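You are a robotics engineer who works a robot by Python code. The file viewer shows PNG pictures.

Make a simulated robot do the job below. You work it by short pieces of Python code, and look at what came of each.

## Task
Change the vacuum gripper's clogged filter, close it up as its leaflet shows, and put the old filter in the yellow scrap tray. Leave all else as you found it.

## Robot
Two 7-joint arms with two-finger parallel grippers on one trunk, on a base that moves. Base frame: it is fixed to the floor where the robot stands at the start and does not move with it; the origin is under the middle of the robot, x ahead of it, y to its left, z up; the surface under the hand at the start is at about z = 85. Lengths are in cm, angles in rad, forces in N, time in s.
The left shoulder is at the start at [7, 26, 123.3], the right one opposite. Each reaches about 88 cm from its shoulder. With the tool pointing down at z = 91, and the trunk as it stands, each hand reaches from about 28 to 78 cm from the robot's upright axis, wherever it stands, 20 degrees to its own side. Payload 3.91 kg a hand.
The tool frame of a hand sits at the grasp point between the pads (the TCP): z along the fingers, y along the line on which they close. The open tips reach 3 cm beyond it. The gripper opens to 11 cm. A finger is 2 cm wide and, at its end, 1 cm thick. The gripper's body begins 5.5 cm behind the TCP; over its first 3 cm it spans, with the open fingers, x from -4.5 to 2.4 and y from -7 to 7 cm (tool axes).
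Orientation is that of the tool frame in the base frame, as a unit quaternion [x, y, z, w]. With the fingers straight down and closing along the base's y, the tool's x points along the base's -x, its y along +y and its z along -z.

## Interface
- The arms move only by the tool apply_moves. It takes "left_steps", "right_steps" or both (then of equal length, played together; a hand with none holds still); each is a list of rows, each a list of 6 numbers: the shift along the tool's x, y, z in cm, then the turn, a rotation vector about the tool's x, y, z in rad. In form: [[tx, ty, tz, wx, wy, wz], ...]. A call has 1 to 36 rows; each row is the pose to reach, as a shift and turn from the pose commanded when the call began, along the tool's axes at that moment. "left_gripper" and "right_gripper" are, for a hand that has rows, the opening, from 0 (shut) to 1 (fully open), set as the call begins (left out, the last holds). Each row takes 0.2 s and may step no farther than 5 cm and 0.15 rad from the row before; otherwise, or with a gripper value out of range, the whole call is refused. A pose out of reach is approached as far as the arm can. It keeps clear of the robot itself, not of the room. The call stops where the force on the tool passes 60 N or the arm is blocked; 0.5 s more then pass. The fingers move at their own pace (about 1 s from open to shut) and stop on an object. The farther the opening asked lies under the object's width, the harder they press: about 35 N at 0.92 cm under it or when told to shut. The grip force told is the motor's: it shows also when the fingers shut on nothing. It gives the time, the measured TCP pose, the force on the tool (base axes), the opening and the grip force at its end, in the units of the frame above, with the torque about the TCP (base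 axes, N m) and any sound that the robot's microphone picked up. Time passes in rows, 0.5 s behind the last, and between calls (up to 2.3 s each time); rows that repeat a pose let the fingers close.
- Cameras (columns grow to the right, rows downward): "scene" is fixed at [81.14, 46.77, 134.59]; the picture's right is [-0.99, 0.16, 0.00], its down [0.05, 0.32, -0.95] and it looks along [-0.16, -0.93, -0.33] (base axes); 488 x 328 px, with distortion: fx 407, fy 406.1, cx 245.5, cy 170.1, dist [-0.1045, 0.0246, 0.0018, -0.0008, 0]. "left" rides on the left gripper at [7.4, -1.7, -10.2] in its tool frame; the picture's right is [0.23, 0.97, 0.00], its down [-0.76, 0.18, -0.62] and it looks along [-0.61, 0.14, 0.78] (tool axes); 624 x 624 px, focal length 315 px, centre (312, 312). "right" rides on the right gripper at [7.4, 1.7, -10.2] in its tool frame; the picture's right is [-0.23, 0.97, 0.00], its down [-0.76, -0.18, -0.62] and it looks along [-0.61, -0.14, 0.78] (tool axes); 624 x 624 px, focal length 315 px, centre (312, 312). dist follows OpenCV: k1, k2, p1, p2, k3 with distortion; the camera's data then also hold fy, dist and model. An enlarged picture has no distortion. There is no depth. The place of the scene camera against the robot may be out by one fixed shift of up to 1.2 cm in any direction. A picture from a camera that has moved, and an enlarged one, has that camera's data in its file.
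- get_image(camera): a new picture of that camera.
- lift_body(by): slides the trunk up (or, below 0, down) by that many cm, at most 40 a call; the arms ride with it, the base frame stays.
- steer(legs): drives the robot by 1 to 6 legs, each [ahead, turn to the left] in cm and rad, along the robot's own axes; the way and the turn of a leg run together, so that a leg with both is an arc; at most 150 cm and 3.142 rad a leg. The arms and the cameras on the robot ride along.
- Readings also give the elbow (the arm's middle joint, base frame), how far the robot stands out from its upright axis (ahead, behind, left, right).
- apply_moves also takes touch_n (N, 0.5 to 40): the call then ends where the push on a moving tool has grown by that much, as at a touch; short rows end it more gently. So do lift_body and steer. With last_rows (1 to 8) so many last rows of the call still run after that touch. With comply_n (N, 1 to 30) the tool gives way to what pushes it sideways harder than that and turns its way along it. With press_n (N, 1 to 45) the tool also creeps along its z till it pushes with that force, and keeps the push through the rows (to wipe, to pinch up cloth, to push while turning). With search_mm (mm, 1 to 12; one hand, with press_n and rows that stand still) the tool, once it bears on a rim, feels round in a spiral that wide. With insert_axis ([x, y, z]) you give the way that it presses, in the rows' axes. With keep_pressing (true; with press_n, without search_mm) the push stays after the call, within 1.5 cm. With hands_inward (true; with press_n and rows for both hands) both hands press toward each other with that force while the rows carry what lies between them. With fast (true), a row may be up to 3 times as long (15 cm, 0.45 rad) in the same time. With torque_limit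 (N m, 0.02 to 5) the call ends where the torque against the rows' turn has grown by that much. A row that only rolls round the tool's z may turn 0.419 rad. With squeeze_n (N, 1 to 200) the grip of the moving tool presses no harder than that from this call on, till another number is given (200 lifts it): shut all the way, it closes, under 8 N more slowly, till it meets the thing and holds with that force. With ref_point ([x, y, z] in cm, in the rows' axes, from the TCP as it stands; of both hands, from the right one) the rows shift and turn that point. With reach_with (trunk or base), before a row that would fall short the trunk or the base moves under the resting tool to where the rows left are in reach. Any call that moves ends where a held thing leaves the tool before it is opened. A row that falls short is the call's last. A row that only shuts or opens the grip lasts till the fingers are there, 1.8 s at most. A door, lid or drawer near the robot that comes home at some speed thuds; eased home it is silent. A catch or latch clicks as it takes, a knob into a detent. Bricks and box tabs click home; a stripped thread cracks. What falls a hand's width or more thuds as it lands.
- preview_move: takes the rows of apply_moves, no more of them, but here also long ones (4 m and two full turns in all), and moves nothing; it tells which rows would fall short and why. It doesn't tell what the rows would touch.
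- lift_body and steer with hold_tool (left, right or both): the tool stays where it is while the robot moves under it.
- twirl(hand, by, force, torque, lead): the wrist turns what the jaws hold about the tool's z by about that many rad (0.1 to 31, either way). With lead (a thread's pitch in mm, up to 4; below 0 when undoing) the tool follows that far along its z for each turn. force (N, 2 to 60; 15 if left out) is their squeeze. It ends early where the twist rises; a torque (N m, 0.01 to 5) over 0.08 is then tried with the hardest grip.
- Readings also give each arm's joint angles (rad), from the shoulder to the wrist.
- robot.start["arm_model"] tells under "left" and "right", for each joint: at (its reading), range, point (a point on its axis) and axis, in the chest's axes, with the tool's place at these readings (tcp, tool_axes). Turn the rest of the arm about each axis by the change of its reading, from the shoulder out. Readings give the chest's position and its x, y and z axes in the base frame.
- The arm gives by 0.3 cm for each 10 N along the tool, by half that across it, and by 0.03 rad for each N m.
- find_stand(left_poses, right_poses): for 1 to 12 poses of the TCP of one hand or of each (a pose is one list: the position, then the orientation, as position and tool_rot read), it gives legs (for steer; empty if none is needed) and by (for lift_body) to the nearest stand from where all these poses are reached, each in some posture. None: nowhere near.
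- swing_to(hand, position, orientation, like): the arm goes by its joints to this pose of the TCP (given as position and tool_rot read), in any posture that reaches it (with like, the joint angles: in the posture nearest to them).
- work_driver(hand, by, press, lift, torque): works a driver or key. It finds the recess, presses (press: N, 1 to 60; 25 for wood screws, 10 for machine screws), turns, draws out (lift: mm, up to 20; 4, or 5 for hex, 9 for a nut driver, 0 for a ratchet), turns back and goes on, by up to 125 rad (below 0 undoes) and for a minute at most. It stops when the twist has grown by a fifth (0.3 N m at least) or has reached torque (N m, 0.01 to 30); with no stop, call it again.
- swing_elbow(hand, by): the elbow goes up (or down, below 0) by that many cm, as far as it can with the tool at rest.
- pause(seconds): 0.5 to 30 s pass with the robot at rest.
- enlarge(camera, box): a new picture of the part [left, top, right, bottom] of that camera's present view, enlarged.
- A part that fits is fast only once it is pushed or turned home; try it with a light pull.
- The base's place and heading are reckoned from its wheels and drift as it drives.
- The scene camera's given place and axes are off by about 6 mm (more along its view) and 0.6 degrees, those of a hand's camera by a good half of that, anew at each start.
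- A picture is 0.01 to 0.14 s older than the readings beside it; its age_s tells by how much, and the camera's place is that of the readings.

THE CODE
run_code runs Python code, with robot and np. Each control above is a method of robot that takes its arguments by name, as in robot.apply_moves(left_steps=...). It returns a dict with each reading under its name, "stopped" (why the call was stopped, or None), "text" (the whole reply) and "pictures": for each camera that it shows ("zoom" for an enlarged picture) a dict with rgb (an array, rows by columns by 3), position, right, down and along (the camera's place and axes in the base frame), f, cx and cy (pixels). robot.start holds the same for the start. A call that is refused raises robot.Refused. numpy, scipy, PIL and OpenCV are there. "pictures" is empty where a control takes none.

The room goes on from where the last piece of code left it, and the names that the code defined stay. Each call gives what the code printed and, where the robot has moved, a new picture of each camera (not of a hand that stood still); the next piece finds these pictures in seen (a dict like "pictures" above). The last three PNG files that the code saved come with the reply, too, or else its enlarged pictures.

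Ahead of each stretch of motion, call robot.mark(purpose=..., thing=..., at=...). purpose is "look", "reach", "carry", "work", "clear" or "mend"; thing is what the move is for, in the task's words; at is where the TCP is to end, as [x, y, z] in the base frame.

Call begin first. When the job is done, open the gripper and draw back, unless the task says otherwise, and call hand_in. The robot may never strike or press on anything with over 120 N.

Request:
begin()

```text
The code runs in /workdir/runs/start0.
clock: 0.0
left_position: [45.51, -4.04, 115.54]
left_tool_rot: [0.0, 1.0, -0.001, 0.0]
left_ft_force: [-0.6, 0.1, -0.1]
left_ft_torque: [0.0, -0.01, 0.0]
left_finger_gap: 11.01
left_grasp_force: 0.0
left_joint angles: [2.456, -0.178, -2.189, 1.677, -0.667, 0.785, -2.765]
left_elbow: [31.73, 16.73, 150.75]
right_position: [43.41, -45.99, 108.7]
right_tool_rot: [0.0, 1.0, 0.0, 0.0]
right_ft_force: [0.5, 0.5, -0.4]
right_ft_torque: [0.03, -0.03, 0.01]
right_finger_gap: 10.97
right_grasp_force: 0.1
right_joint angles: [-0.543, 2.239, 0.424, 1.995, -1.124, 0.414, 2.412]
right_elbow: [22.23, -55.15, 142.81]
trunk travel left (down, up): [-74.3, 19.7]
robot x, y, heading: [0.34, 0.11, 0.001]
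stands out: [50.8, 28.4, 32.6, 63.4]
chest position: [0.06, -0.04, 123.31]
chest axes: [[1.0, 0.0, -0.0001], [0.0, 1.0, 0.0002], [0.0001, -0.0002, 1.0]]
at 0 s; pictures: scene, right, left
```

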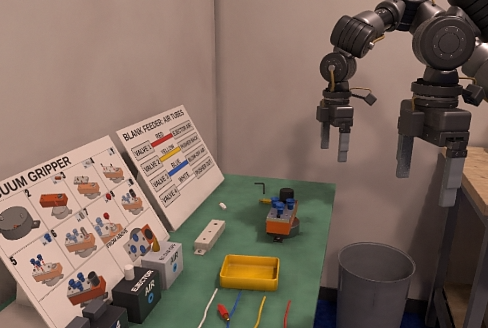

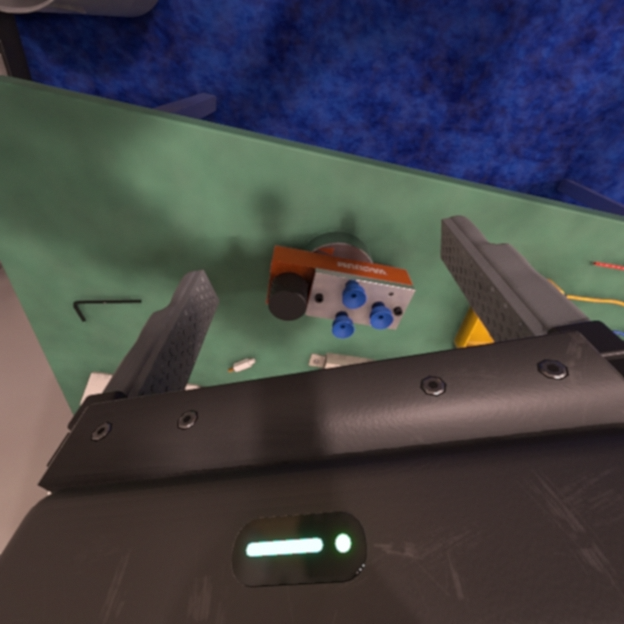

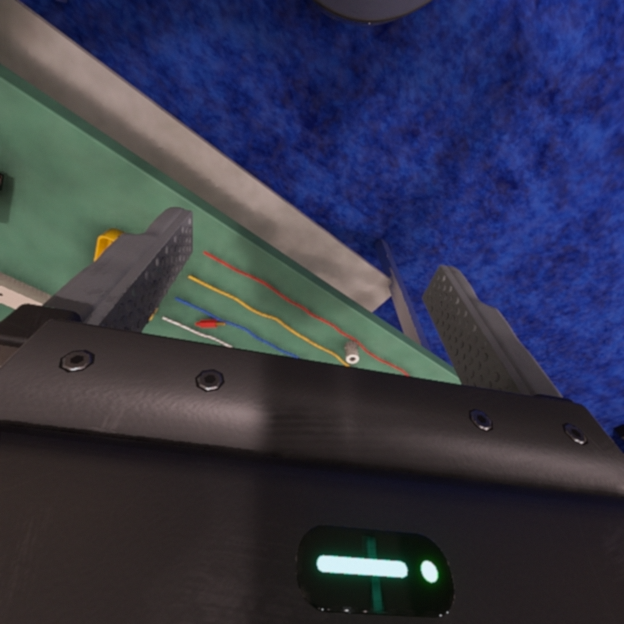

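```python
from PIL import Image
print(robot.start.keys())
def zoom(cam, box, name):
    r = robot.enlarge(camera=cam, box=box)
    p = r['pictures']['zoom']
    Image.fromarray(p['rgb']).save(name+'.png')
    print(name, p['rgb'].shape, {k:v for k,v in p.items() if k!='rgb'})
    return p
z1=zoom('scene',[0,130,180,328],'z1')
z2=zoom('scene',[180,160,340,300],'z2')
z3=zoom('right',[250,215,430,385],'z3')
```

```text
dict_keys(['stopped', 'text', 'clock', 'left_position', 'left_tool_rot', 'left_ft_force', 'left_ft_torque', 'left_finger_gap', 'left_grasp_force', 'left_joint angles', 'left_elbow', 'right_position', 'right_tool_rot', 'right_ft_force', 'right_ft_torque', 'right_finger_gap', 'right_grasp_force', 'right_joint angles', 'right_elbow', 'trunk travel left (down, up)', 'robot x, y, heading', 'stands out', 'chest position', 'chest axes', 'pictures', 'arm_model'])
z1 (327, 488, 3) {'position': array([ 81.14,  46.77, 134.59]), 'right': array([-0.9864,  0.1645,  0.    ]), 'down': array([ 0.0538,  0.3223, -0.9451]), 'along': array([-0.1555, -0.9322, -0.3268]), 'f': 640.5, 'cx': 424.8, 'cy': 66.1, 'age_s': 0.053}
z2 (327, 488, 3) {'position': array([ 81.14,  46.77, 134.59]), 'right': array([-0.9864,  0.1645,  0.    ]), 'down': array([ 0.0538,  0.3223, -0.9451]), 'along': array([-0.1555, -0.9322, -0.3268]), 'f': 936.2, 'cx': 209.7, 'cy': 23.4, 'age_s': 0.053}
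z3 (624, 624, 3) {'position': array([ 36.28, -44.33, 118.85]), 'right': array([ 2.277e-01,  9.737e-01, -9.000e-04]), 'down': array([ 0.7622, -0.1776,  0.6223]), 'along': array([ 0.6059, -0.1423, -0.7827]), 'f': 1093.3, 'cx': 214.9, 'cy': 353.6, 'age_s': 0.02}
at 0 s; pictures: z1.png, z2.png, z3.png
```

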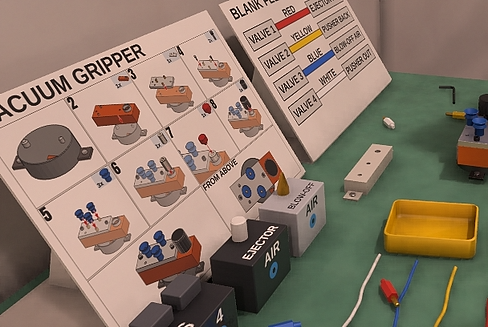

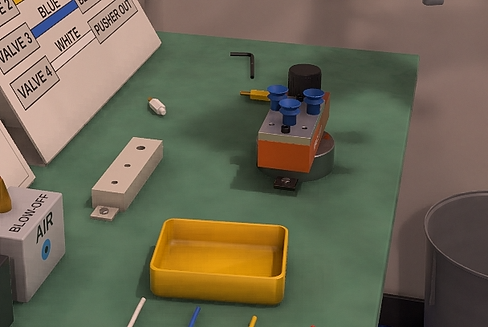

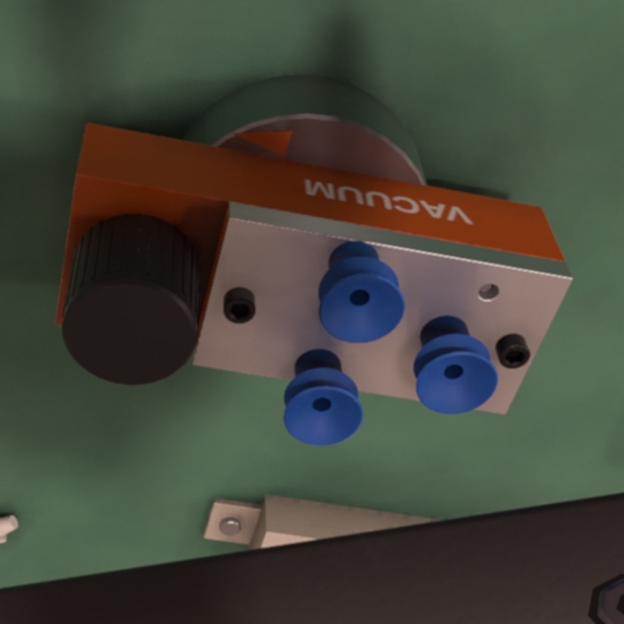

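```python
def zoom(cam, box, name, up=2):
    r = robot.enlarge(camera=cam, box=box)
    p = r['pictures']['zoom']
    im=Image.fromarray(p['rgb'])
    if up!=1: im=im.resize((int(im.width*up),int(im.height*up)),Image.LANCZOS)
    im.save(name+'.png')
    return p
z1=zoom('scene',[75,180,156,250],'z1')
z2=zoom('scene',[55,215,170,315],'z2')
z3=zoom('scene',[40,145,140,215],'z3')
```

```text
at 0 s; pictures: z1.png, z2.png, z3.png
```

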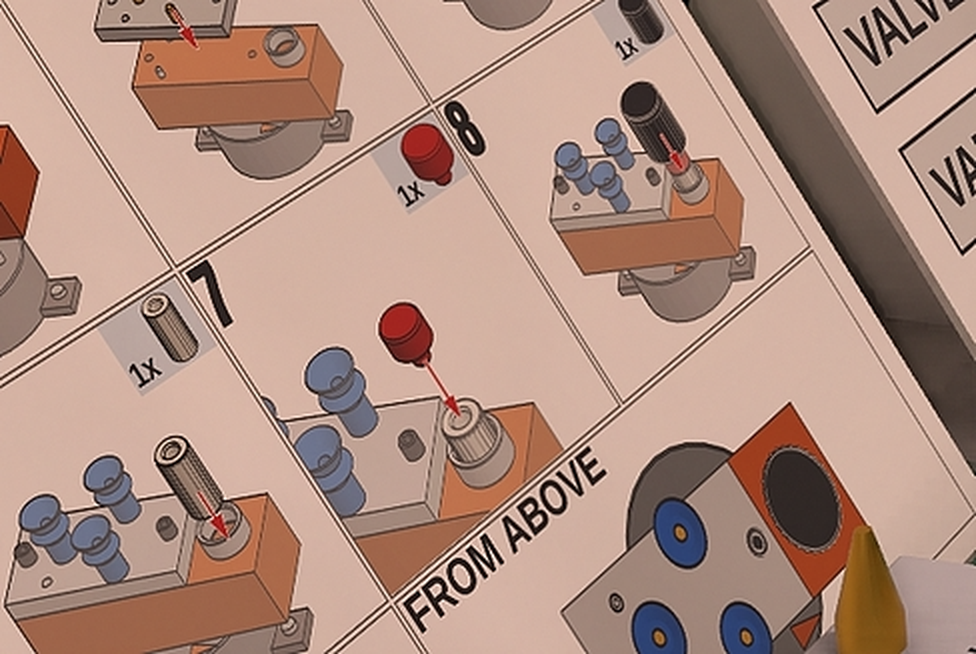

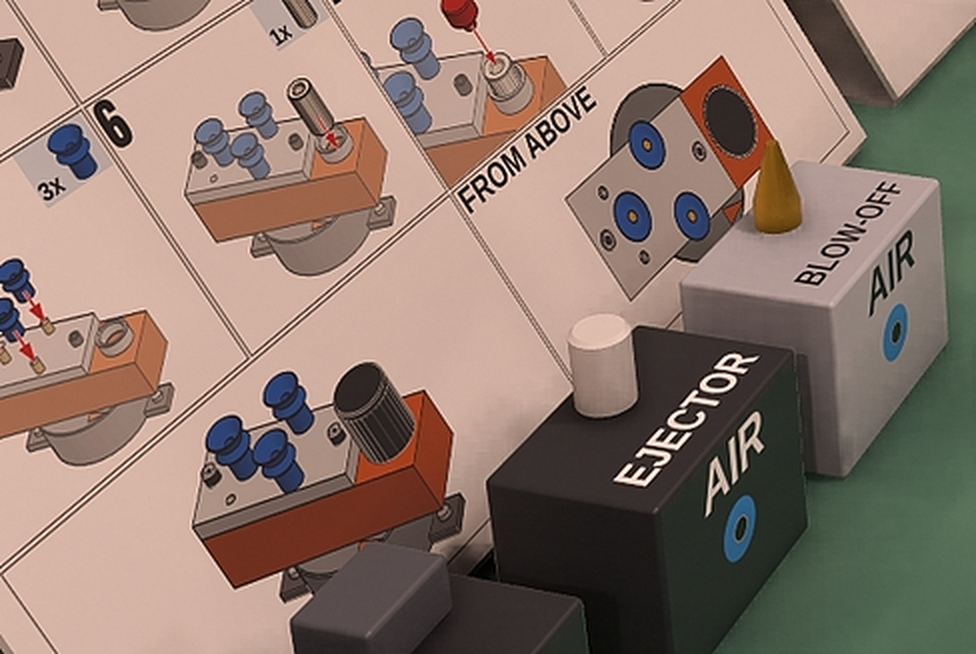

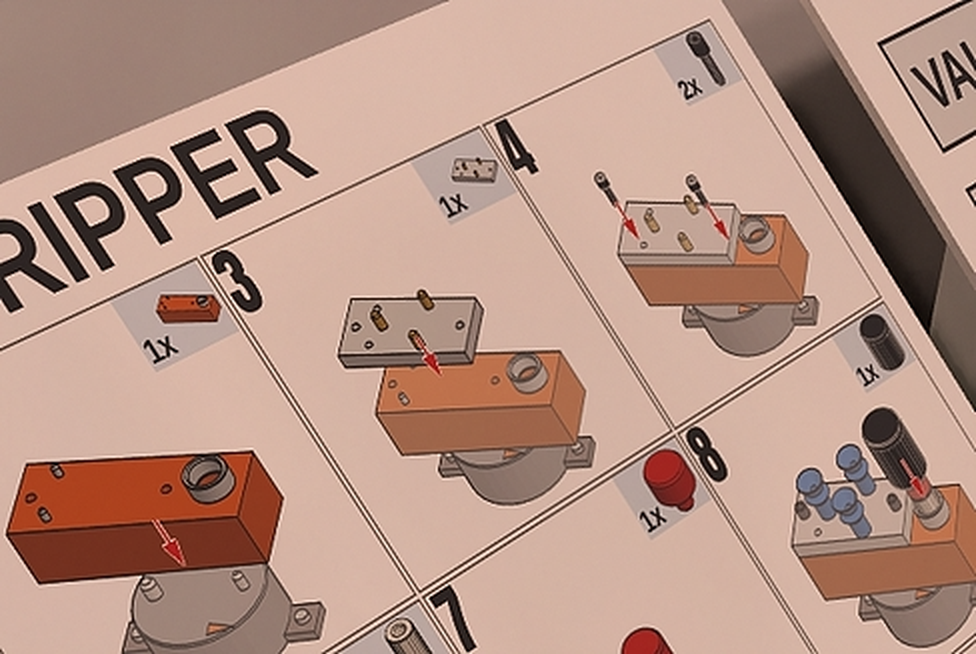

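```python
z1=zoom('scene',[112,180,152,225],'z1')
z2=zoom('left',[310,310,400,400],'z2',1)
z3=zoom('left',[150,230,330,380],'z3',1.5)
```

```text
at 0 s; pictures: z1.png, z2.png, z3.png
```

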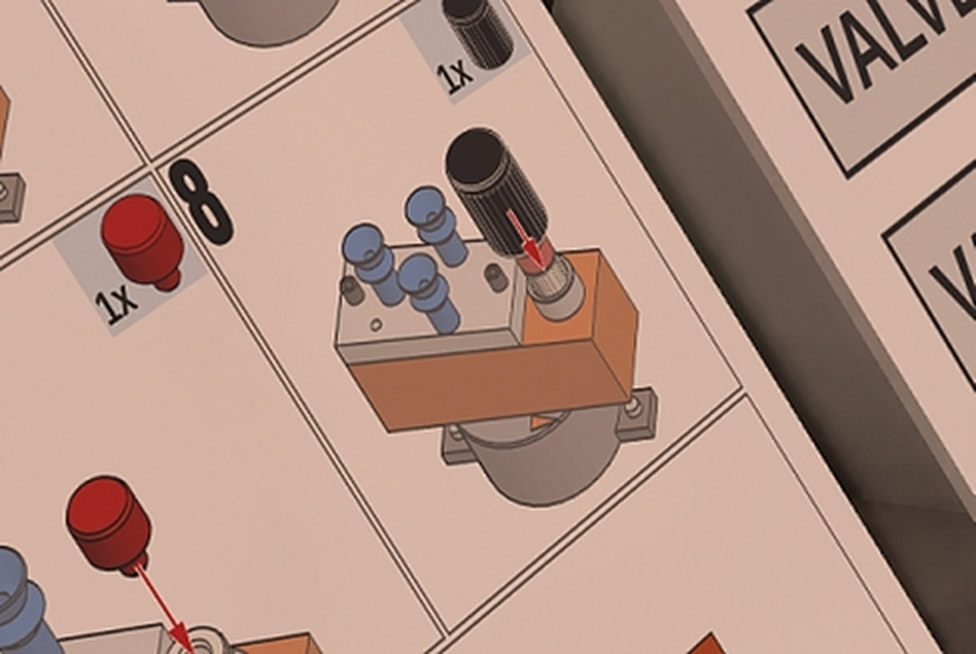

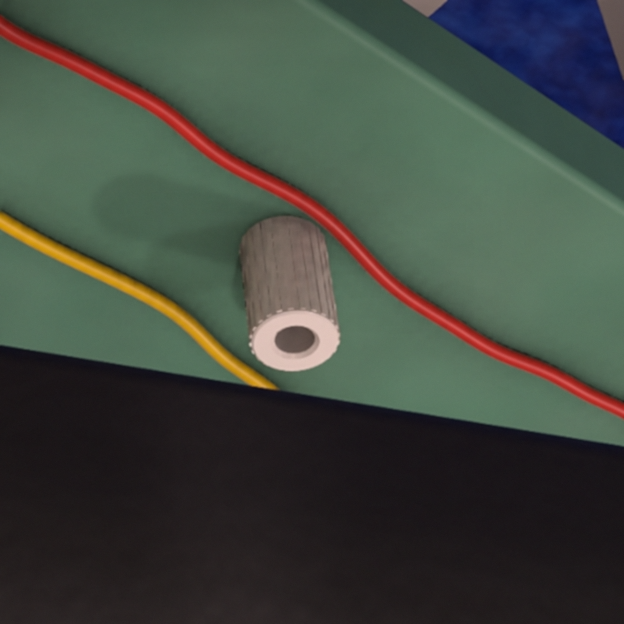

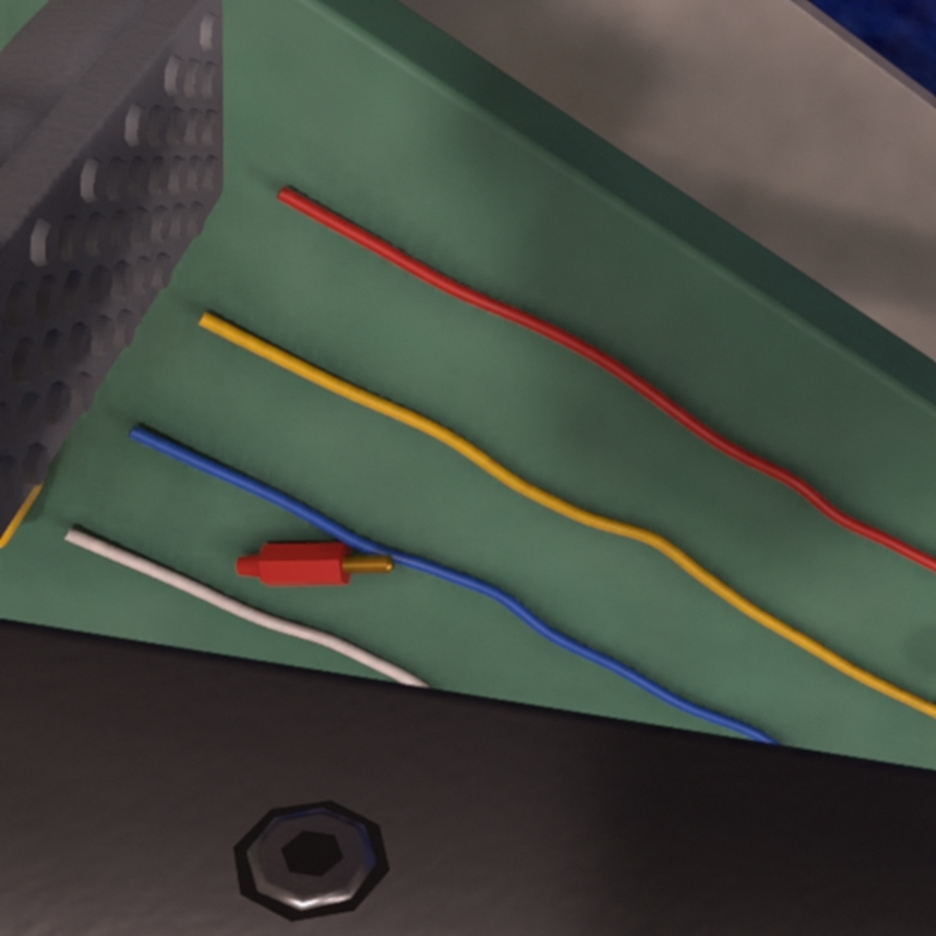

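```python
import cv2
from scipy.spatial.transform import Rotation as Rot
def ray(p,u,v):
    if 'dist' in p and p.get('dist') is not None:
        K=np.array([[p['f'],0,p['cx']],[0,p.get('fy',p['f']),p['cy']],[0,0,1]])
        x,y=cv2.undistortPoints(np.array([[[u,v]]],float),K,np.array(p['dist'],float))[0,0]
    else:
        x=(u-p['cx'])/p['f']; y=(v-p['cy'])/p['f']
    d=x*np.array(p['right'])+y*np.array(p['down'])+np.array(p['along'])
    return np.array(p['position'],float), d/np.linalg.norm(d)
def onz(p,u,v,z):
    o,d=ray(p,u,v); return o+d*(z-o[2])/d[2]
def tri(*obs):
    A=np.zeros((3,3));b=np.zeros(3);rs=[]
    for p,u,v in obs:
        o,d=ray(p,u,v);M=np.eye(3)-np.outer(d,d);A+=M;b+=M@o;rs.append((o,M))
    x=np.linalg.solve(A,b)
    return x.round(2),[round(float(np.linalg.norm(M@(x-o))),2) for o,M in rs]
def proj(p,X):
    d=np.array(X,float)-p['position']
    z=d@p['along']
    return np.stack([p['cx']+p['f']*(d@p['right'])/z, p['cy']+p['f']*(d@p['down'])/z],-1)
S=robot.start['pictures']
for k in S: print(k,{a:b for a,b in S[k].items() if a!='rgb'})
zs=zoom('scene',[245,180,326,245],'z1')
zr=zoom('right',[250,215,430,385],'z2',1.5)
zr2=zoom('right',[40,200,300,420],'z3',1.5)
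```

```text
scene {'position': array([ 81.14,  46.77, 134.59]), 'right': array([-0.9864,  0.1645,  0.    ]), 'down': array([ 0.0538,  0.3223, -0.9451]), 'along': array([-0.1555, -0.9322, -0.3268]), 'f': 407.0, 'cx': 245.5, 'cy': 170.1, 'fy': 406.1, 'dist': array([-0.1045,  0.0246,  0.0018, -0.0008,  0.    ]), 'model': 'radial', 'age_s': 0.053}
right {'position': array([ 36.28, -44.33, 118.85]), 'right': array([ 2.277e-01,  9.737e-01, -9.000e-04]), 'down': array([ 0.7622, -0.1776,  0.6223]), 'along': array([ 0.6059, -0.1423, -0.7827]), 'f': 315.4, 'cx': 312.0, 'cy': 312.0, 'age_s': 0.02}
left {'position': array([ 38.13,  -5.82, 125.66]), 'right': array([-0.2271,  0.9739,  0.0013]), 'down': array([0.7616, 0.1767, 0.6235]), 'along': array([ 0.607 ,  0.1425, -0.7818]), 'f': 315.4, 'cx': 312.0, 'cy': 312.0, 'age_s': 0.039}
at 0 s; pictures: z1.png, z2.png, z3.png
```

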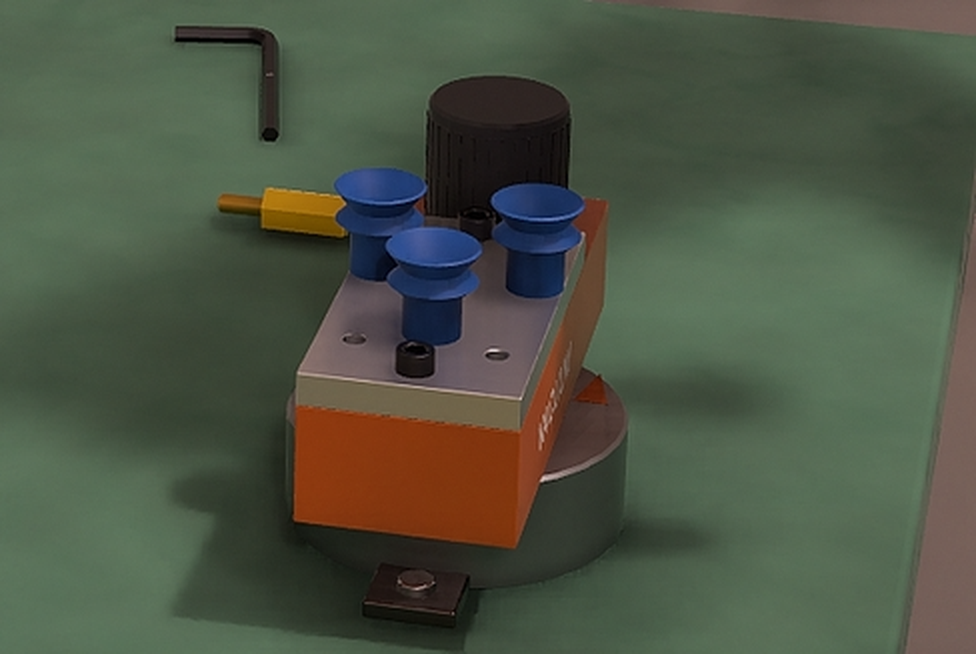

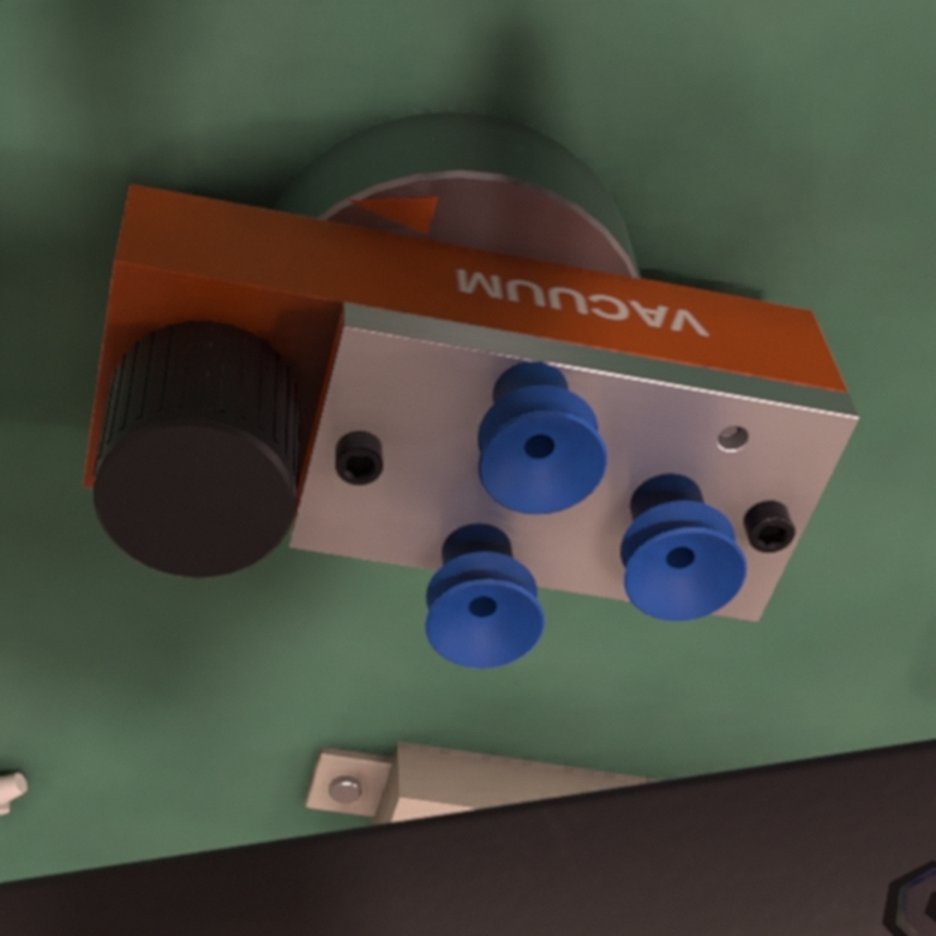

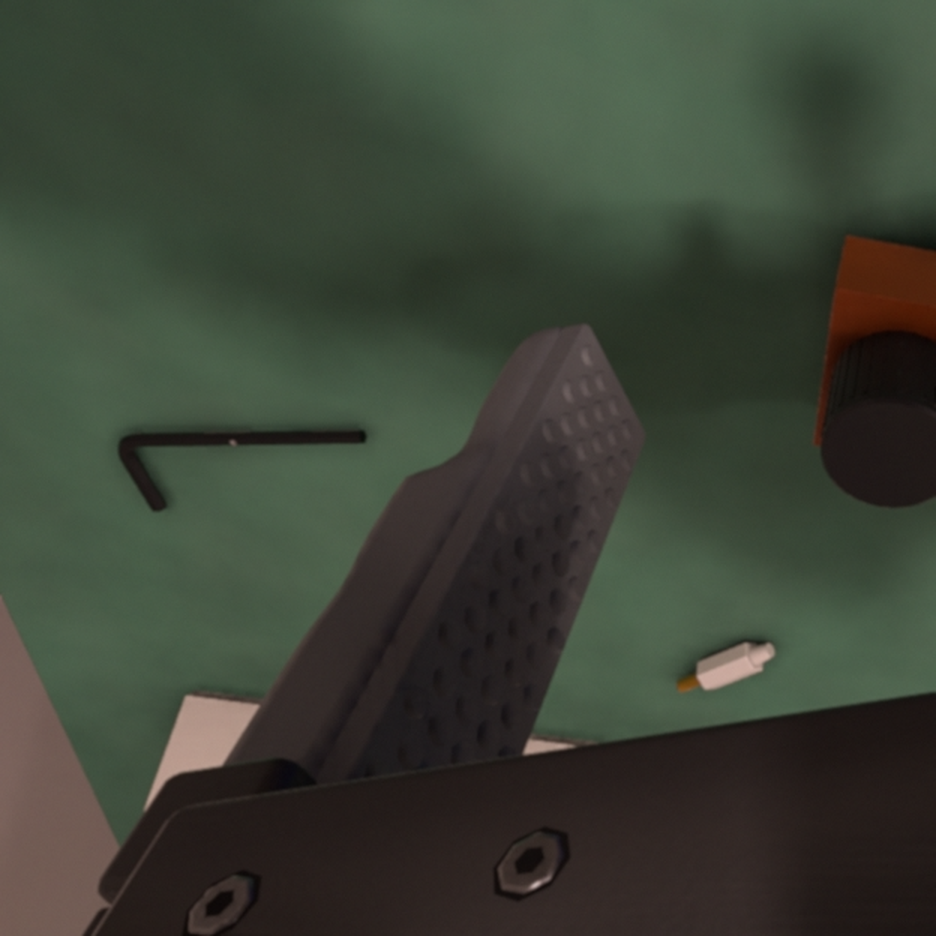

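```python
pairs={'captop':((499,100),(196,500)),'cupA':((538,199),(543,462)),'cupB':((380,184),(484,624)),'cupC':((434,245),(685,573)),
'plate corner near':((521,400),(858,417)),'plate corner far':((297,374),(759,621)),'plate c3':((584,233),(344,324)),
'body bottom':((516,548),(811,311)),'body top end':((608,201),(115,259)),'screw':((415,348),(770,533))}
for k,(a,b) in pairs.items():
    print(k,tri((zs,a[0]/2,a[1]/2),(zr,b[0]/1.5,b[1]/1.5)))
print('key',tri((zs,270/2,134/2),(zr2,364/1.5,437/1.5)),tri((zs,176/2,34/2),(zr2,160/1.5,508/1.5)))
print('newfilter', onz(S['left'],351,346,85), onz(S['left'],352.5,359,88))
for uv in [(225,255),(279,258),(278,281),(219,277)]: print('tray',onz(S['scene'],*uv,87.5))
for uv in [(0,76),(300,143),(624,216)]: print('edge',onz(S['right'],*uv,85))
```

```text
captop (array([ 53.83, -50.83,  94.26]), [0.21, 0.21])
cupA (array([ 54.54, -44.37,  94.16]), [0.18, 0.18])
cupB (array([ 58.22, -46.09,  94.15]), [0.22, 0.22])
cupC (array([ 57.81, -42.05,  94.16]), [0.19, 0.19])
plate corner near (array([ 56.63, -38.09,  91.76]), [0.21, 0.21])
plate corner far (array([ 61.6 , -40.38,  91.8 ]), [0.23, 0.23])
plate c3 (array([ 52.3 , -47.62,  91.64]), [0.18, 0.18])
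body bottom (array([ 56.59, -38.11,  87.78]), [0.18, 0.18])
body top end (array([ 50.42, -51.72,  90.69]), [0.2, 0.2])
screw (array([ 58.73, -40.09,  92.36]), [0.19, 0.19])
key (array([ 55.42, -72.26,  84.75]), [0.26, 0.26]) (array([ 56.7 , -81.94,  84.7 ]), [0.31, 0.31])
newfilter [75.75043024 10.2278959  85.        ] [75.93266317 10.25012522 88.        ]
tray [ 72.67723772 -31.51008923  87.5       ]
tray [ 61.19611828 -28.29527977  87.5       ]
tray [ 63.47187543 -19.87131342  87.5       ]
tray [ 74.88480197 -23.20849026  87.5       ]
edge [ 31.13333639 -70.72221706  85.        ]
edge [ 42.0069032  -46.88315547  85.        ]
edge [ 57.12396591 -13.89081968  85.        ]
at 0 s; pictures: none, as the robot has not moved
```

```python
z1=zoom('scene',[0,170,100,260],'z1')
z2=zoom('scene',[10,245,120,328],'z2')
z3=zoom('scene',[62,205,128,255],'z3')
for z in (0,20,30,40): print('base edge',z,onz(S['left'],370,23,z).round(1))
for z in (0,20,40): print('shelf',z,onz(S['left'],390,280,z).round(1),onz(S['left'],20,0,z).round(1), 'leg',onz(S['left'],382,240,z).round(1),onz(S['right'],215,100,z).round(1),onz(S['right'],560,182,z).round(1))
def Rdown(yaw): return Rot.from_euler('z',yaw)*Rot.from_quat([0,1,0,0])
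q=list(Rdown(-0.43).as_quat())
print(robot.find_stand(left_poses=[[53.8,-50.8,96]+q,[53.8,-50.8,104]+q,[75.9,10.3,89]+q,[68,-25.7,90]+q],right_poses=[[53.8,-50.8,96]+q,[53.8,-50.8,104]+q]))
print(robot.start['arm_model'])
```

```text
base edge 0 [25.8  9.   0. ]
base edge 20 [27.8  6.7 20. ]
base edge 30 [28.8  5.5 30. ]
base edge 40 [29.7  4.3 40. ]
shelf 0 [108.6  48.5   0. ] [ 43.9 -89.7   0. ] leg [90.2 37.5  0. ] [ 38.6 -76.2   0. ] [90.1 35.3  0. ]
shelf 20 [97.4 39.9 20. ] [ 43.  -76.3  20. ] leg [81.9 30.6 20. ] [ 38.2 -70.9  20. ] [81.  21.9 20. ]
shelf 40 [86.2 31.2 40. ] [ 42. -63.  40.] leg [73.6 23.7 40. ] [ 37.8 -65.5  40. ] [72.   8.5 40. ]
{'stopped': None, 'text': 'legs: [[0.0, -1.03], [43.73, 0.0], [0.0, 1.03]]\nby: -30.0', 'legs': [[0.0, -1.03], [43.73, 0.0], [0.0, 1.03]], 'by': -30.0, 'pictures': {}}
{'left': {'at': [2.45655, -0.1775, -2.18829, 1.67656, -0.66637, 0.78627, -2.76408], 'range': [[-1.15192, 2.96706], [-0.40143, 2.56563], [-2.56563, 2.56563], [0.03491, 2.51327], [-1.46608, 1.46608], [-2.00713, 2.00713], [-3.00197, 3.00197]], 'point': [[6.98, 18.81, 0.0], [6.98, 26.05, 0.0], [14.05, 24.04, 8.66], [31.65, 16.88, 27.37], [40.41, -2.02, 16.67], [45.51, -4.04, 11.19], [45.51, -4.04, 5.69]], 'axis': [[0.0, -1.0, 0.0002], [-0.7745, 0.0002, 0.6326], [-0.6227, 0.1764, -0.7623], [0.6961, 0.5698, -0.4367], [-0.6569, 0.2602, -0.7076], [0.3682, 0.9298, 0.0001], [0.0001, -0.0001, 1.0]], 'slides': [False, False, False, False, False, False, False], 'tcp': [45.51, -4.03, -7.81], 'tool_axes': [[-1.0, -0.0004, 0.0001], [-0.0004, 1.0, 0.0001], [-0.0001, 0.0001, -1.0]]}, 'right': {'at': [-0.5435, 2.23856, 0.42429, 1.99561, -1.12382, 0.41434, 2.41222], 'range': [[-1.15192, 2.96706], [-0.40143, 2.56563], [-2.56563, 2.56563], [0.03491, 2.51327], [-1.46608, 1.46608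], [-2.00713, 2.00713], [-3.00197, 3.00197]], 'point': [[6.98, -18.75, 0.01], [6.98, -25.98, 0.01], [10.62, -34.9, 6.03], [22.03, -54.9, 19.48], [41.12, -43.89, 11.54], [43.44, -45.98, 4.45], [43.44, -45.98, -1.05]], 'axis': [[0.0, -1.0, 0.0002], [-0.856, 0.0001, 0.517], [0.3202, -0.785, 0.5303], [0.0176, 0.5646, 0.8252], [0.6821, -0.6102, 0.403], [0.6668, 0.7452, -0.0002], [0.0002, -0.0005, -1.0]], 'slides': [False, False, False, False, False, False, False], 'tcp': [43.45, -45.99, -14.55], 'tool_axes': [[-1.0, 0.0006, -0.0002], [0.0006, 1.0, -0.0005], [0.0002, -0.0005, -1.0]]}}
at 0 s; pictures: scene, z1.png, z2.png, z3.png
```

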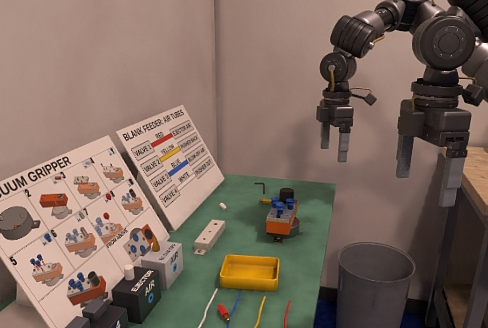

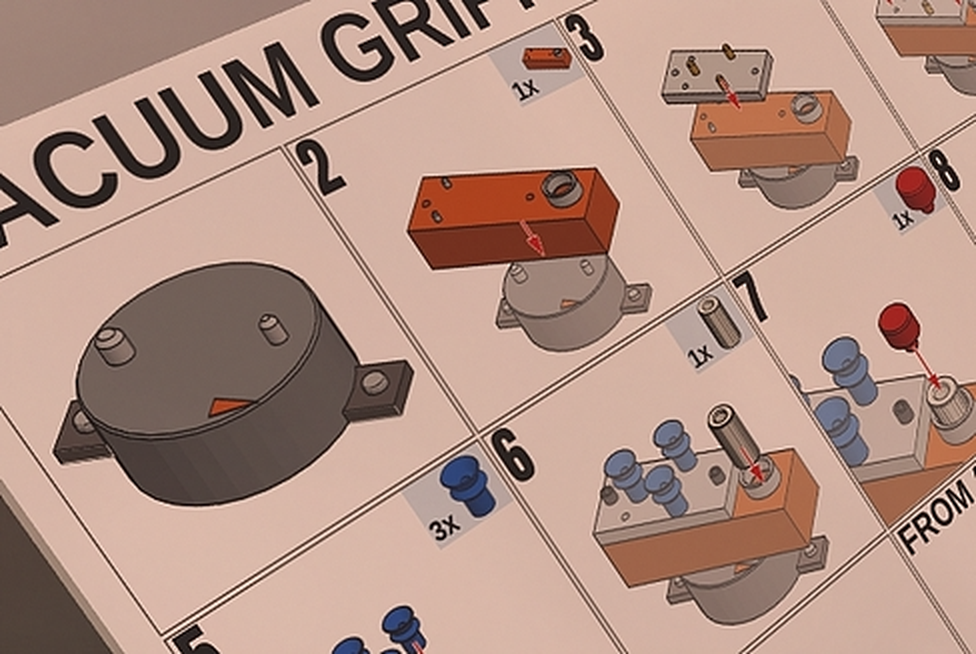

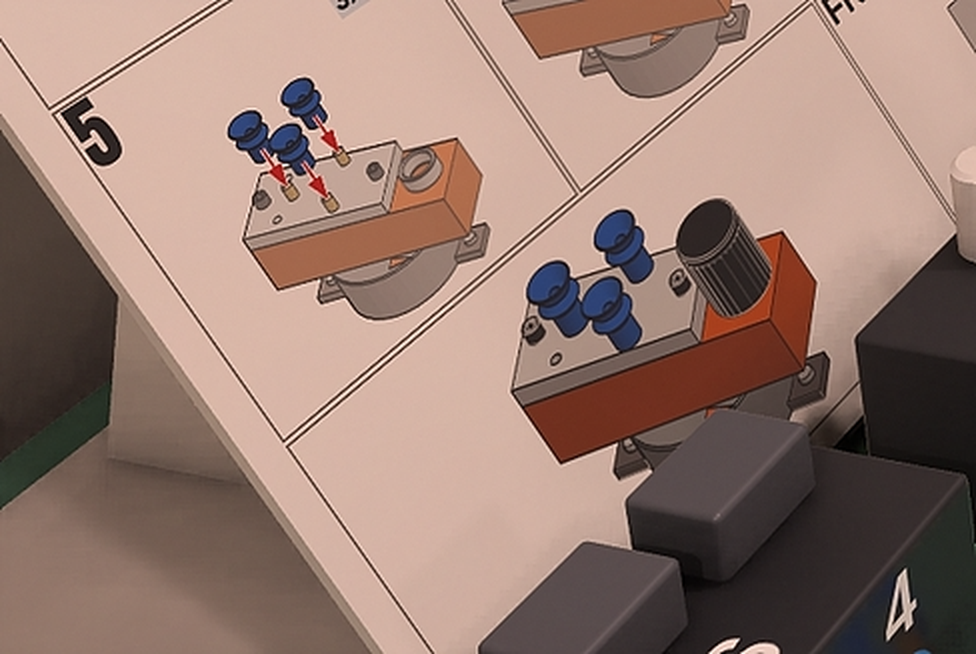

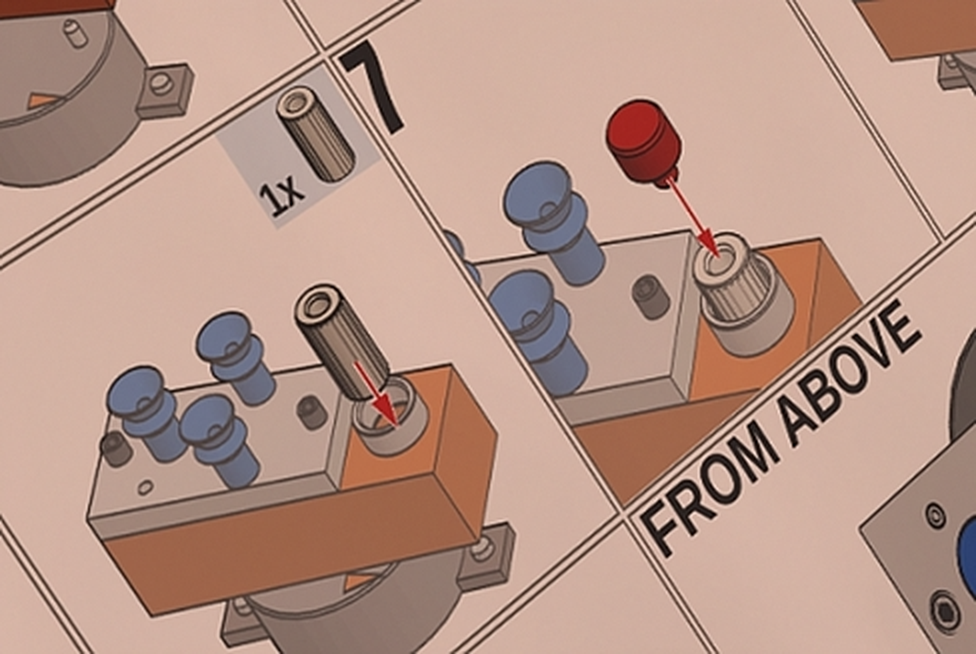

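```python
AM=robot.start['arm_model']
def fk(hand,q,full=False):
    m=AM[hand]; R=np.eye(3); t=np.zeros(3); pts=[];axs=[]
    for i in range(7):
        a=np.array(m['axis'][i]);a=a/np.linalg.norm(a);p=np.array(m['point'][i])
        pts.append(R@p+t);axs.append(R@a)
        Ri=Rot.from_rotvec(a*(q[i]-m['at'][i])).as_matrix()
        t=R@(p-Ri@p)+t; R=R@Ri
    P=R@np.array(m['tcp'])+t; Rt=R@np.array(m['tool_axes']).T
    return (P,Rt,pts,axs) if full else (P,Rt)
def ik_path(hand,q,P1,R1,n=30):
    q=np.array(q,float);P0,R0=fk(hand,q);rg=np.array(AM[hand]['range'])
    rv=(Rot.from_matrix(R1)*Rot.from_matrix(R0).inv()).as_rotvec()
    for s in np.linspace(0,1,n)[1:]:
        Pt=P0+(P1-P0)*s;Rt=Rot.from_rotvec(rv*s).as_matrix()@R0
        for it in range(8):
            P,R,pts,axs=fk(hand,q,True)
            e=np.r_[(Pt-P)/30,Rot.from_matrix(Rt@R.T).as_rotvec()]
            J=np.array([np.r_[np.cross(a,P-p)/30,a] for p,a in zip(pts,axs)]).T
            Jp=J.T@np.linalg.inv(J@J.T+1e-3*np.eye(6))
            g=np.maximum(0,0.4-(q-rg[:,0]))-np.maximum(0,0.4-(rg[:,1]-q))
            q=np.clip(q+Jp@e+0.1*(np.eye(7)-Jp@J)@g,rg[:,0]+.02,rg[:,1]-.02)
    P,R,pts,axs=fk(hand,q,True)
    return q,np.linalg.norm(P-P1),np.minimum(q-rg[:,0],rg[:,1]-q).min(),pts[3]
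def test(pos,h,dz,yl,yr):
    Rc=Rot.from_euler('z',h);c=np.array([pos[0],pos[1],123.3+dz])
    print('stand',np.round(pos,1),h,dz,'a',round(pos[0]*.909-pos[1]*.416,1))
    for hand,seq in (('left',[([53.8,-50.8,95],yl),([68,-25.7,89],yl),([75.9,10.3,89.5],yl+0.6),([53.8,-50.8,95],yl)]),('right',[([53.8,-50.8,95.6],yr),([46,-60,89],yr)])):
        q=AM[hand]['at']
        for P,y in seq:
            q,e,mg,el=ik_path(hand,q,Rc.inv().apply(np.array(P)-c),(Rc.inv()*Rdown(y)).as_matrix())
            print('  ',hand,P,q.round(2),round(e,2),round(mg,2),(Rc.apply(el)+c).round(0))
for h,d in ((-0.7,18),(-0.6,18),(-0.8,15)):
    test(d*np.array([np.cos(h),np.sin(h)]),h,0,-0.43,-0.43)
```

```text
stand [ 13.8 -11.6] -0.7 0 a 17.3
   left [53.8, -50.8, 95] [ 1.88 -0.28 -2.32  1.23 -0.84  0.54 -2.85] 0.0 0.12 [ 54. -28. 132.]
   left [68, -25.7, 89] [ 1.91  0.36 -2.53  1.84 -0.7   0.11 -2.98] 0.0 0.02 [ 70. -10. 133.]
   left [75.9, 10.3, 89.5] [ 2.06  1.5  -2.38  1.93 -1.26 -0.08 -2.98] 0.02 0.02 [ 64.  29. 124.]
   left [53.8, -50.8, 95] [ 1.86 -0.26 -2.26  1.21 -0.92  0.51 -2.9 ] 0.0 0.11 [ 55. -28. 131.]
   right [53.8, -50.8, 95.6] [-1.13  2.55  1.09  1.7  -1.05  0.2   2.88] 22.87 0.02 [ 13. -70. 136.]
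   right [46, -60, 89] [-1.13  2.55  0.85  1.7  -0.86  0.15  2.69] 17.03 0.02 [ 13. -70. 135.]
stand [ 14.9 -10.2] -0.6 0 a 17.7
   left [53.8, -50.8, 95] [ 1.84 -0.38 -2.36  0.99 -0.86  0.67 -2.92] 4.84 0.02 [ 54. -25. 130.]
   left [68, -25.7, 89] [ 1.91  0.16 -2.54  1.73 -0.62  0.2  -2.98] 0.0 0.02 [ 68. -10. 133.]
   left [75.9, 10.3, 89.5] [ 2.07  1.22 -2.55  1.94 -1.04 -0.02 -2.98] 0.31 0.02 [ 67.  28. 128.]
   left [53.8, -50.8, 95] [ 1.83 -0.38 -2.34  0.98 -0.89  0.66 -2.95] 4.71 0.02 [ 54. -25. 130.]
   right [53.8, -50.8, 95.6] [-1.13  2.55  1.03  1.73 -1.04  0.2   2.87] 16.4 0.02 [ 20. -68. 136.]
   right [46, -60, 89] [-1.13  2.55  0.75  1.75 -0.82  0.14  2.69] 11.04 0.02 [ 20. -69. 135.]
stand [ 10.5 -10.8] -0.8 0 a 14.0
   left [53.8, -50.8, 95] [ 1.88 -0.13 -2.35  1.27 -0.84  0.52 -2.87] 0.0 0.13 [ 54. -28. 133.]
   left [68, -25.7, 89] [ 1.93  0.51 -2.55  1.82 -0.71  0.13 -2.98] 1.2 0.02 [ 69.  -9. 133.]
   left [75.9, 10.3, 89.5] [ 1.88  1.63 -2.13  1.83 -1.33 -0.08 -2.98] 0.03 0.02 [ 62.  28. 122.]
   left [53.8, -50.8, 95] [ 1.86 -0.11 -2.29  1.26 -0.92  0.49 -2.91] 0.0 0.09 [ 55. -28. 132.]
   right [53.8, -50.8, 95.6] [-1.13  2.55  1.12  1.6  -1.04  0.22  2.83] 30.86 0.02 [  4. -69. 136.]
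   right [46, -60, 89] [-1.13  2.55  0.91  1.57 -0.88  0.2   2.63] 24.99 0.02 [  4. -69. 136.]
at 0 s; pictures: none, as the robot has not moved
```

```python
last=robot.start
def pose(hand,r=None):
    r=r or last
    return np.array(r[hand+'_position'],float),Rot.from_quat(r[hand+'_tool_rot'])
def row(P0,R0,P,R): return [float(v) for v in np.r_[R0.inv().apply(np.array(P,float)-P0),(R0.inv()*R).as_rotvec()]]
def prev(hand,wps):
    P0,R0=pose(hand)
    return robot.preview_move(**{hand+'_steps':[row(P0,R0,P,Rdown(y)) for P,y in wps]})
import time
for P in ([55,-5,96],[48,-12,96],[42,-16,96],[48,-12,111],[42,-16,111],[50,-22,96]):
    t=time.time()
    print(P,'R',prev('right',[(P,0.6)])['text'])
    print(P,'L',prev('left',[(P,0.2)])['text'],round(time.time()-t,1))
```

```text
[55, -5, 96] R right hand would fall short: row 1 (row 1: joint 1, 2 at its end (1 is at the shoulder); short by 21.2 cm and 0.279 rad; the last pose is in reach with the trunk moved by 5.0 cm; with reach_with the robot looks for a place from which the rows are in reach)
[55, -5, 96] L every row is in reach 0.3
[48, -12, 96] R right hand would fall short: row 1 (row 1: joint 1, 2 at its end (1 is at the shoulder); short by 12.7 cm and 0.209 rad; the last pose is in reach with the trunk moved by 15.0 cm; with reach_with the robot looks for a place from which the rows are in reach)
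[48, -12, 96] L every row is in reach 0.3
[42, -16, 96] R right hand would fall short: row 1 (row 1: joint 1, 2 at its end (1 is at the shoulder); short by 7.9 cm and 0.14 rad; another posture of the arm reaches the last pose; with reach_with the robot looks for a place from which the rows are in reach)
[42, -16, 96] L left hand would fall short: row 1 (row 1: joint 2, 5 at its end (1 is at the shoulder); short by 1.3 cm and 0.0 rad; no clear posture reaches the last pose from here; it does with the tool turned by [-0.262, -0.052, 0.0] rad about the base axes; with reach_with the robot looks for a place from which the rows are in reach) 0.5
[48, -12, 111] R right hand would fall short: row 1 (row 1: joint 2, 5 at its end (1 is at the shoulder); short by 10.0 cm and 0.175 rad; the last pose is in reach with the trunk moved by -5.0 cm; with reach_with the robot looks for a place from which the rows are in reach)
[48, -12, 111] L every row is in reach 0.3
[42, -16, 111] R right hand would fall short: row 1 (row 1: joint 2, 5 at its end (1 is at the shoulder); short by 4.6 cm and 0.087 rad; another posture of the arm reaches the last pose; with reach_with the robot looks for a place from which the rows are in reach)
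[42, -16, 111] L left hand would fall short: row 1 (row 1: the arm would meet the robot's body; short by 3.3 cm and 0.052 rad; no clear posture reaches the last pose from here; it does with the tool turned by [-0.262, -0.052, 0.0] rad about the base axes; with reach_with the robot looks for a place from which the rows are in reach) 0.5
[50, -22, 96] R right hand would fall short: row 1 (row 1: joint 1, 2 at its end (1 is at the shoulder); short by 4.7 cm and 0.105 rad; another posture of the arm reaches the last pose; with reach_with the robot looks for a place from which the rows are in reach)
[50, -22, 96] L left hand would fall short: row 1 (row 1: the arm would meet the robot's body; short by 13.4 cm and 0.105 rad; no clear posture reaches the last pose from here; it does with the tool turned by [-0.506, -0.105, 0.0] rad about the base axes; with reach_with the robot looks for a place from which the rows are in reach) 0.6
at 0 s; pictures: scene
```

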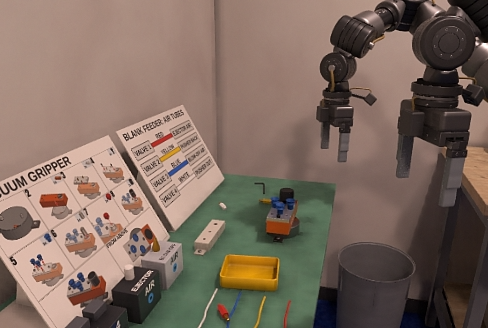

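```python
from PIL import ImageDraw
def save(p,name,up=1.5,marks=(),polys=(),gamma=1.0):
    a=p['rgb']
    if gamma!=1: a=(255*(a/255.)**gamma).astype(np.uint8)
    im=Image.fromarray(a); im=im.resize((int(im.width*up),int(im.height*up)),Image.LANCZOS)
    d=ImageDraw.Draw(im)
    for X in marks:
        u,v=proj(p,X)*up; d.line([u-6,v,u+6,v],fill=(0,255,0)); d.line([u,v-6,u,v+6],fill=(0,255,0))
    for Xs in polys:
        for u,v in proj(p,Xs)*up: d.ellipse([u-1,v-1,u+1,v+1],fill=(255,255,0))
    im.save(name+'.png')
def circ(c,r,n=48):
    t=np.linspace(0,2*np.pi,n,endpoint=False); return np.array(c)+r*np.c_[np.cos(t),np.sin(t),0*t]
def tips(hand,r=None):
    r=r or last;P,R=pose(hand,r);g=r[hand+'_finger_gap']/2
    return [P+R.apply([x,y,3]) for x in (-1,1) for y in (-g,g)]
fa=zoom('right',[145,250,249,354],'z1');save(fa,'z1',1.5,tips('right'),gamma=.7)
fb=zoom('right',[410,195,514,299],'z2');save(fb,'z2',1.5,tips('right'),gamma=.7)
cz0=zoom('right',[240,240,344,344],'z3');save(cz0,'z3',1.5,[[53.83,-50.83,94.26]],[circ([53.83,-50.83,94.26],1.85)],gamma=.6)
print(prev('right',[([53.8,-50.8,101],0),([53.8,-50.8,95.6],0),([53.8,-50.8,95.6],2),([53.8,-50.8,100],0),([48,-60,89.5],0)])['text'])
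```

```text
every row is in reach
at 0 s; pictures: scene, z1.png, z2.png, z3.png
```

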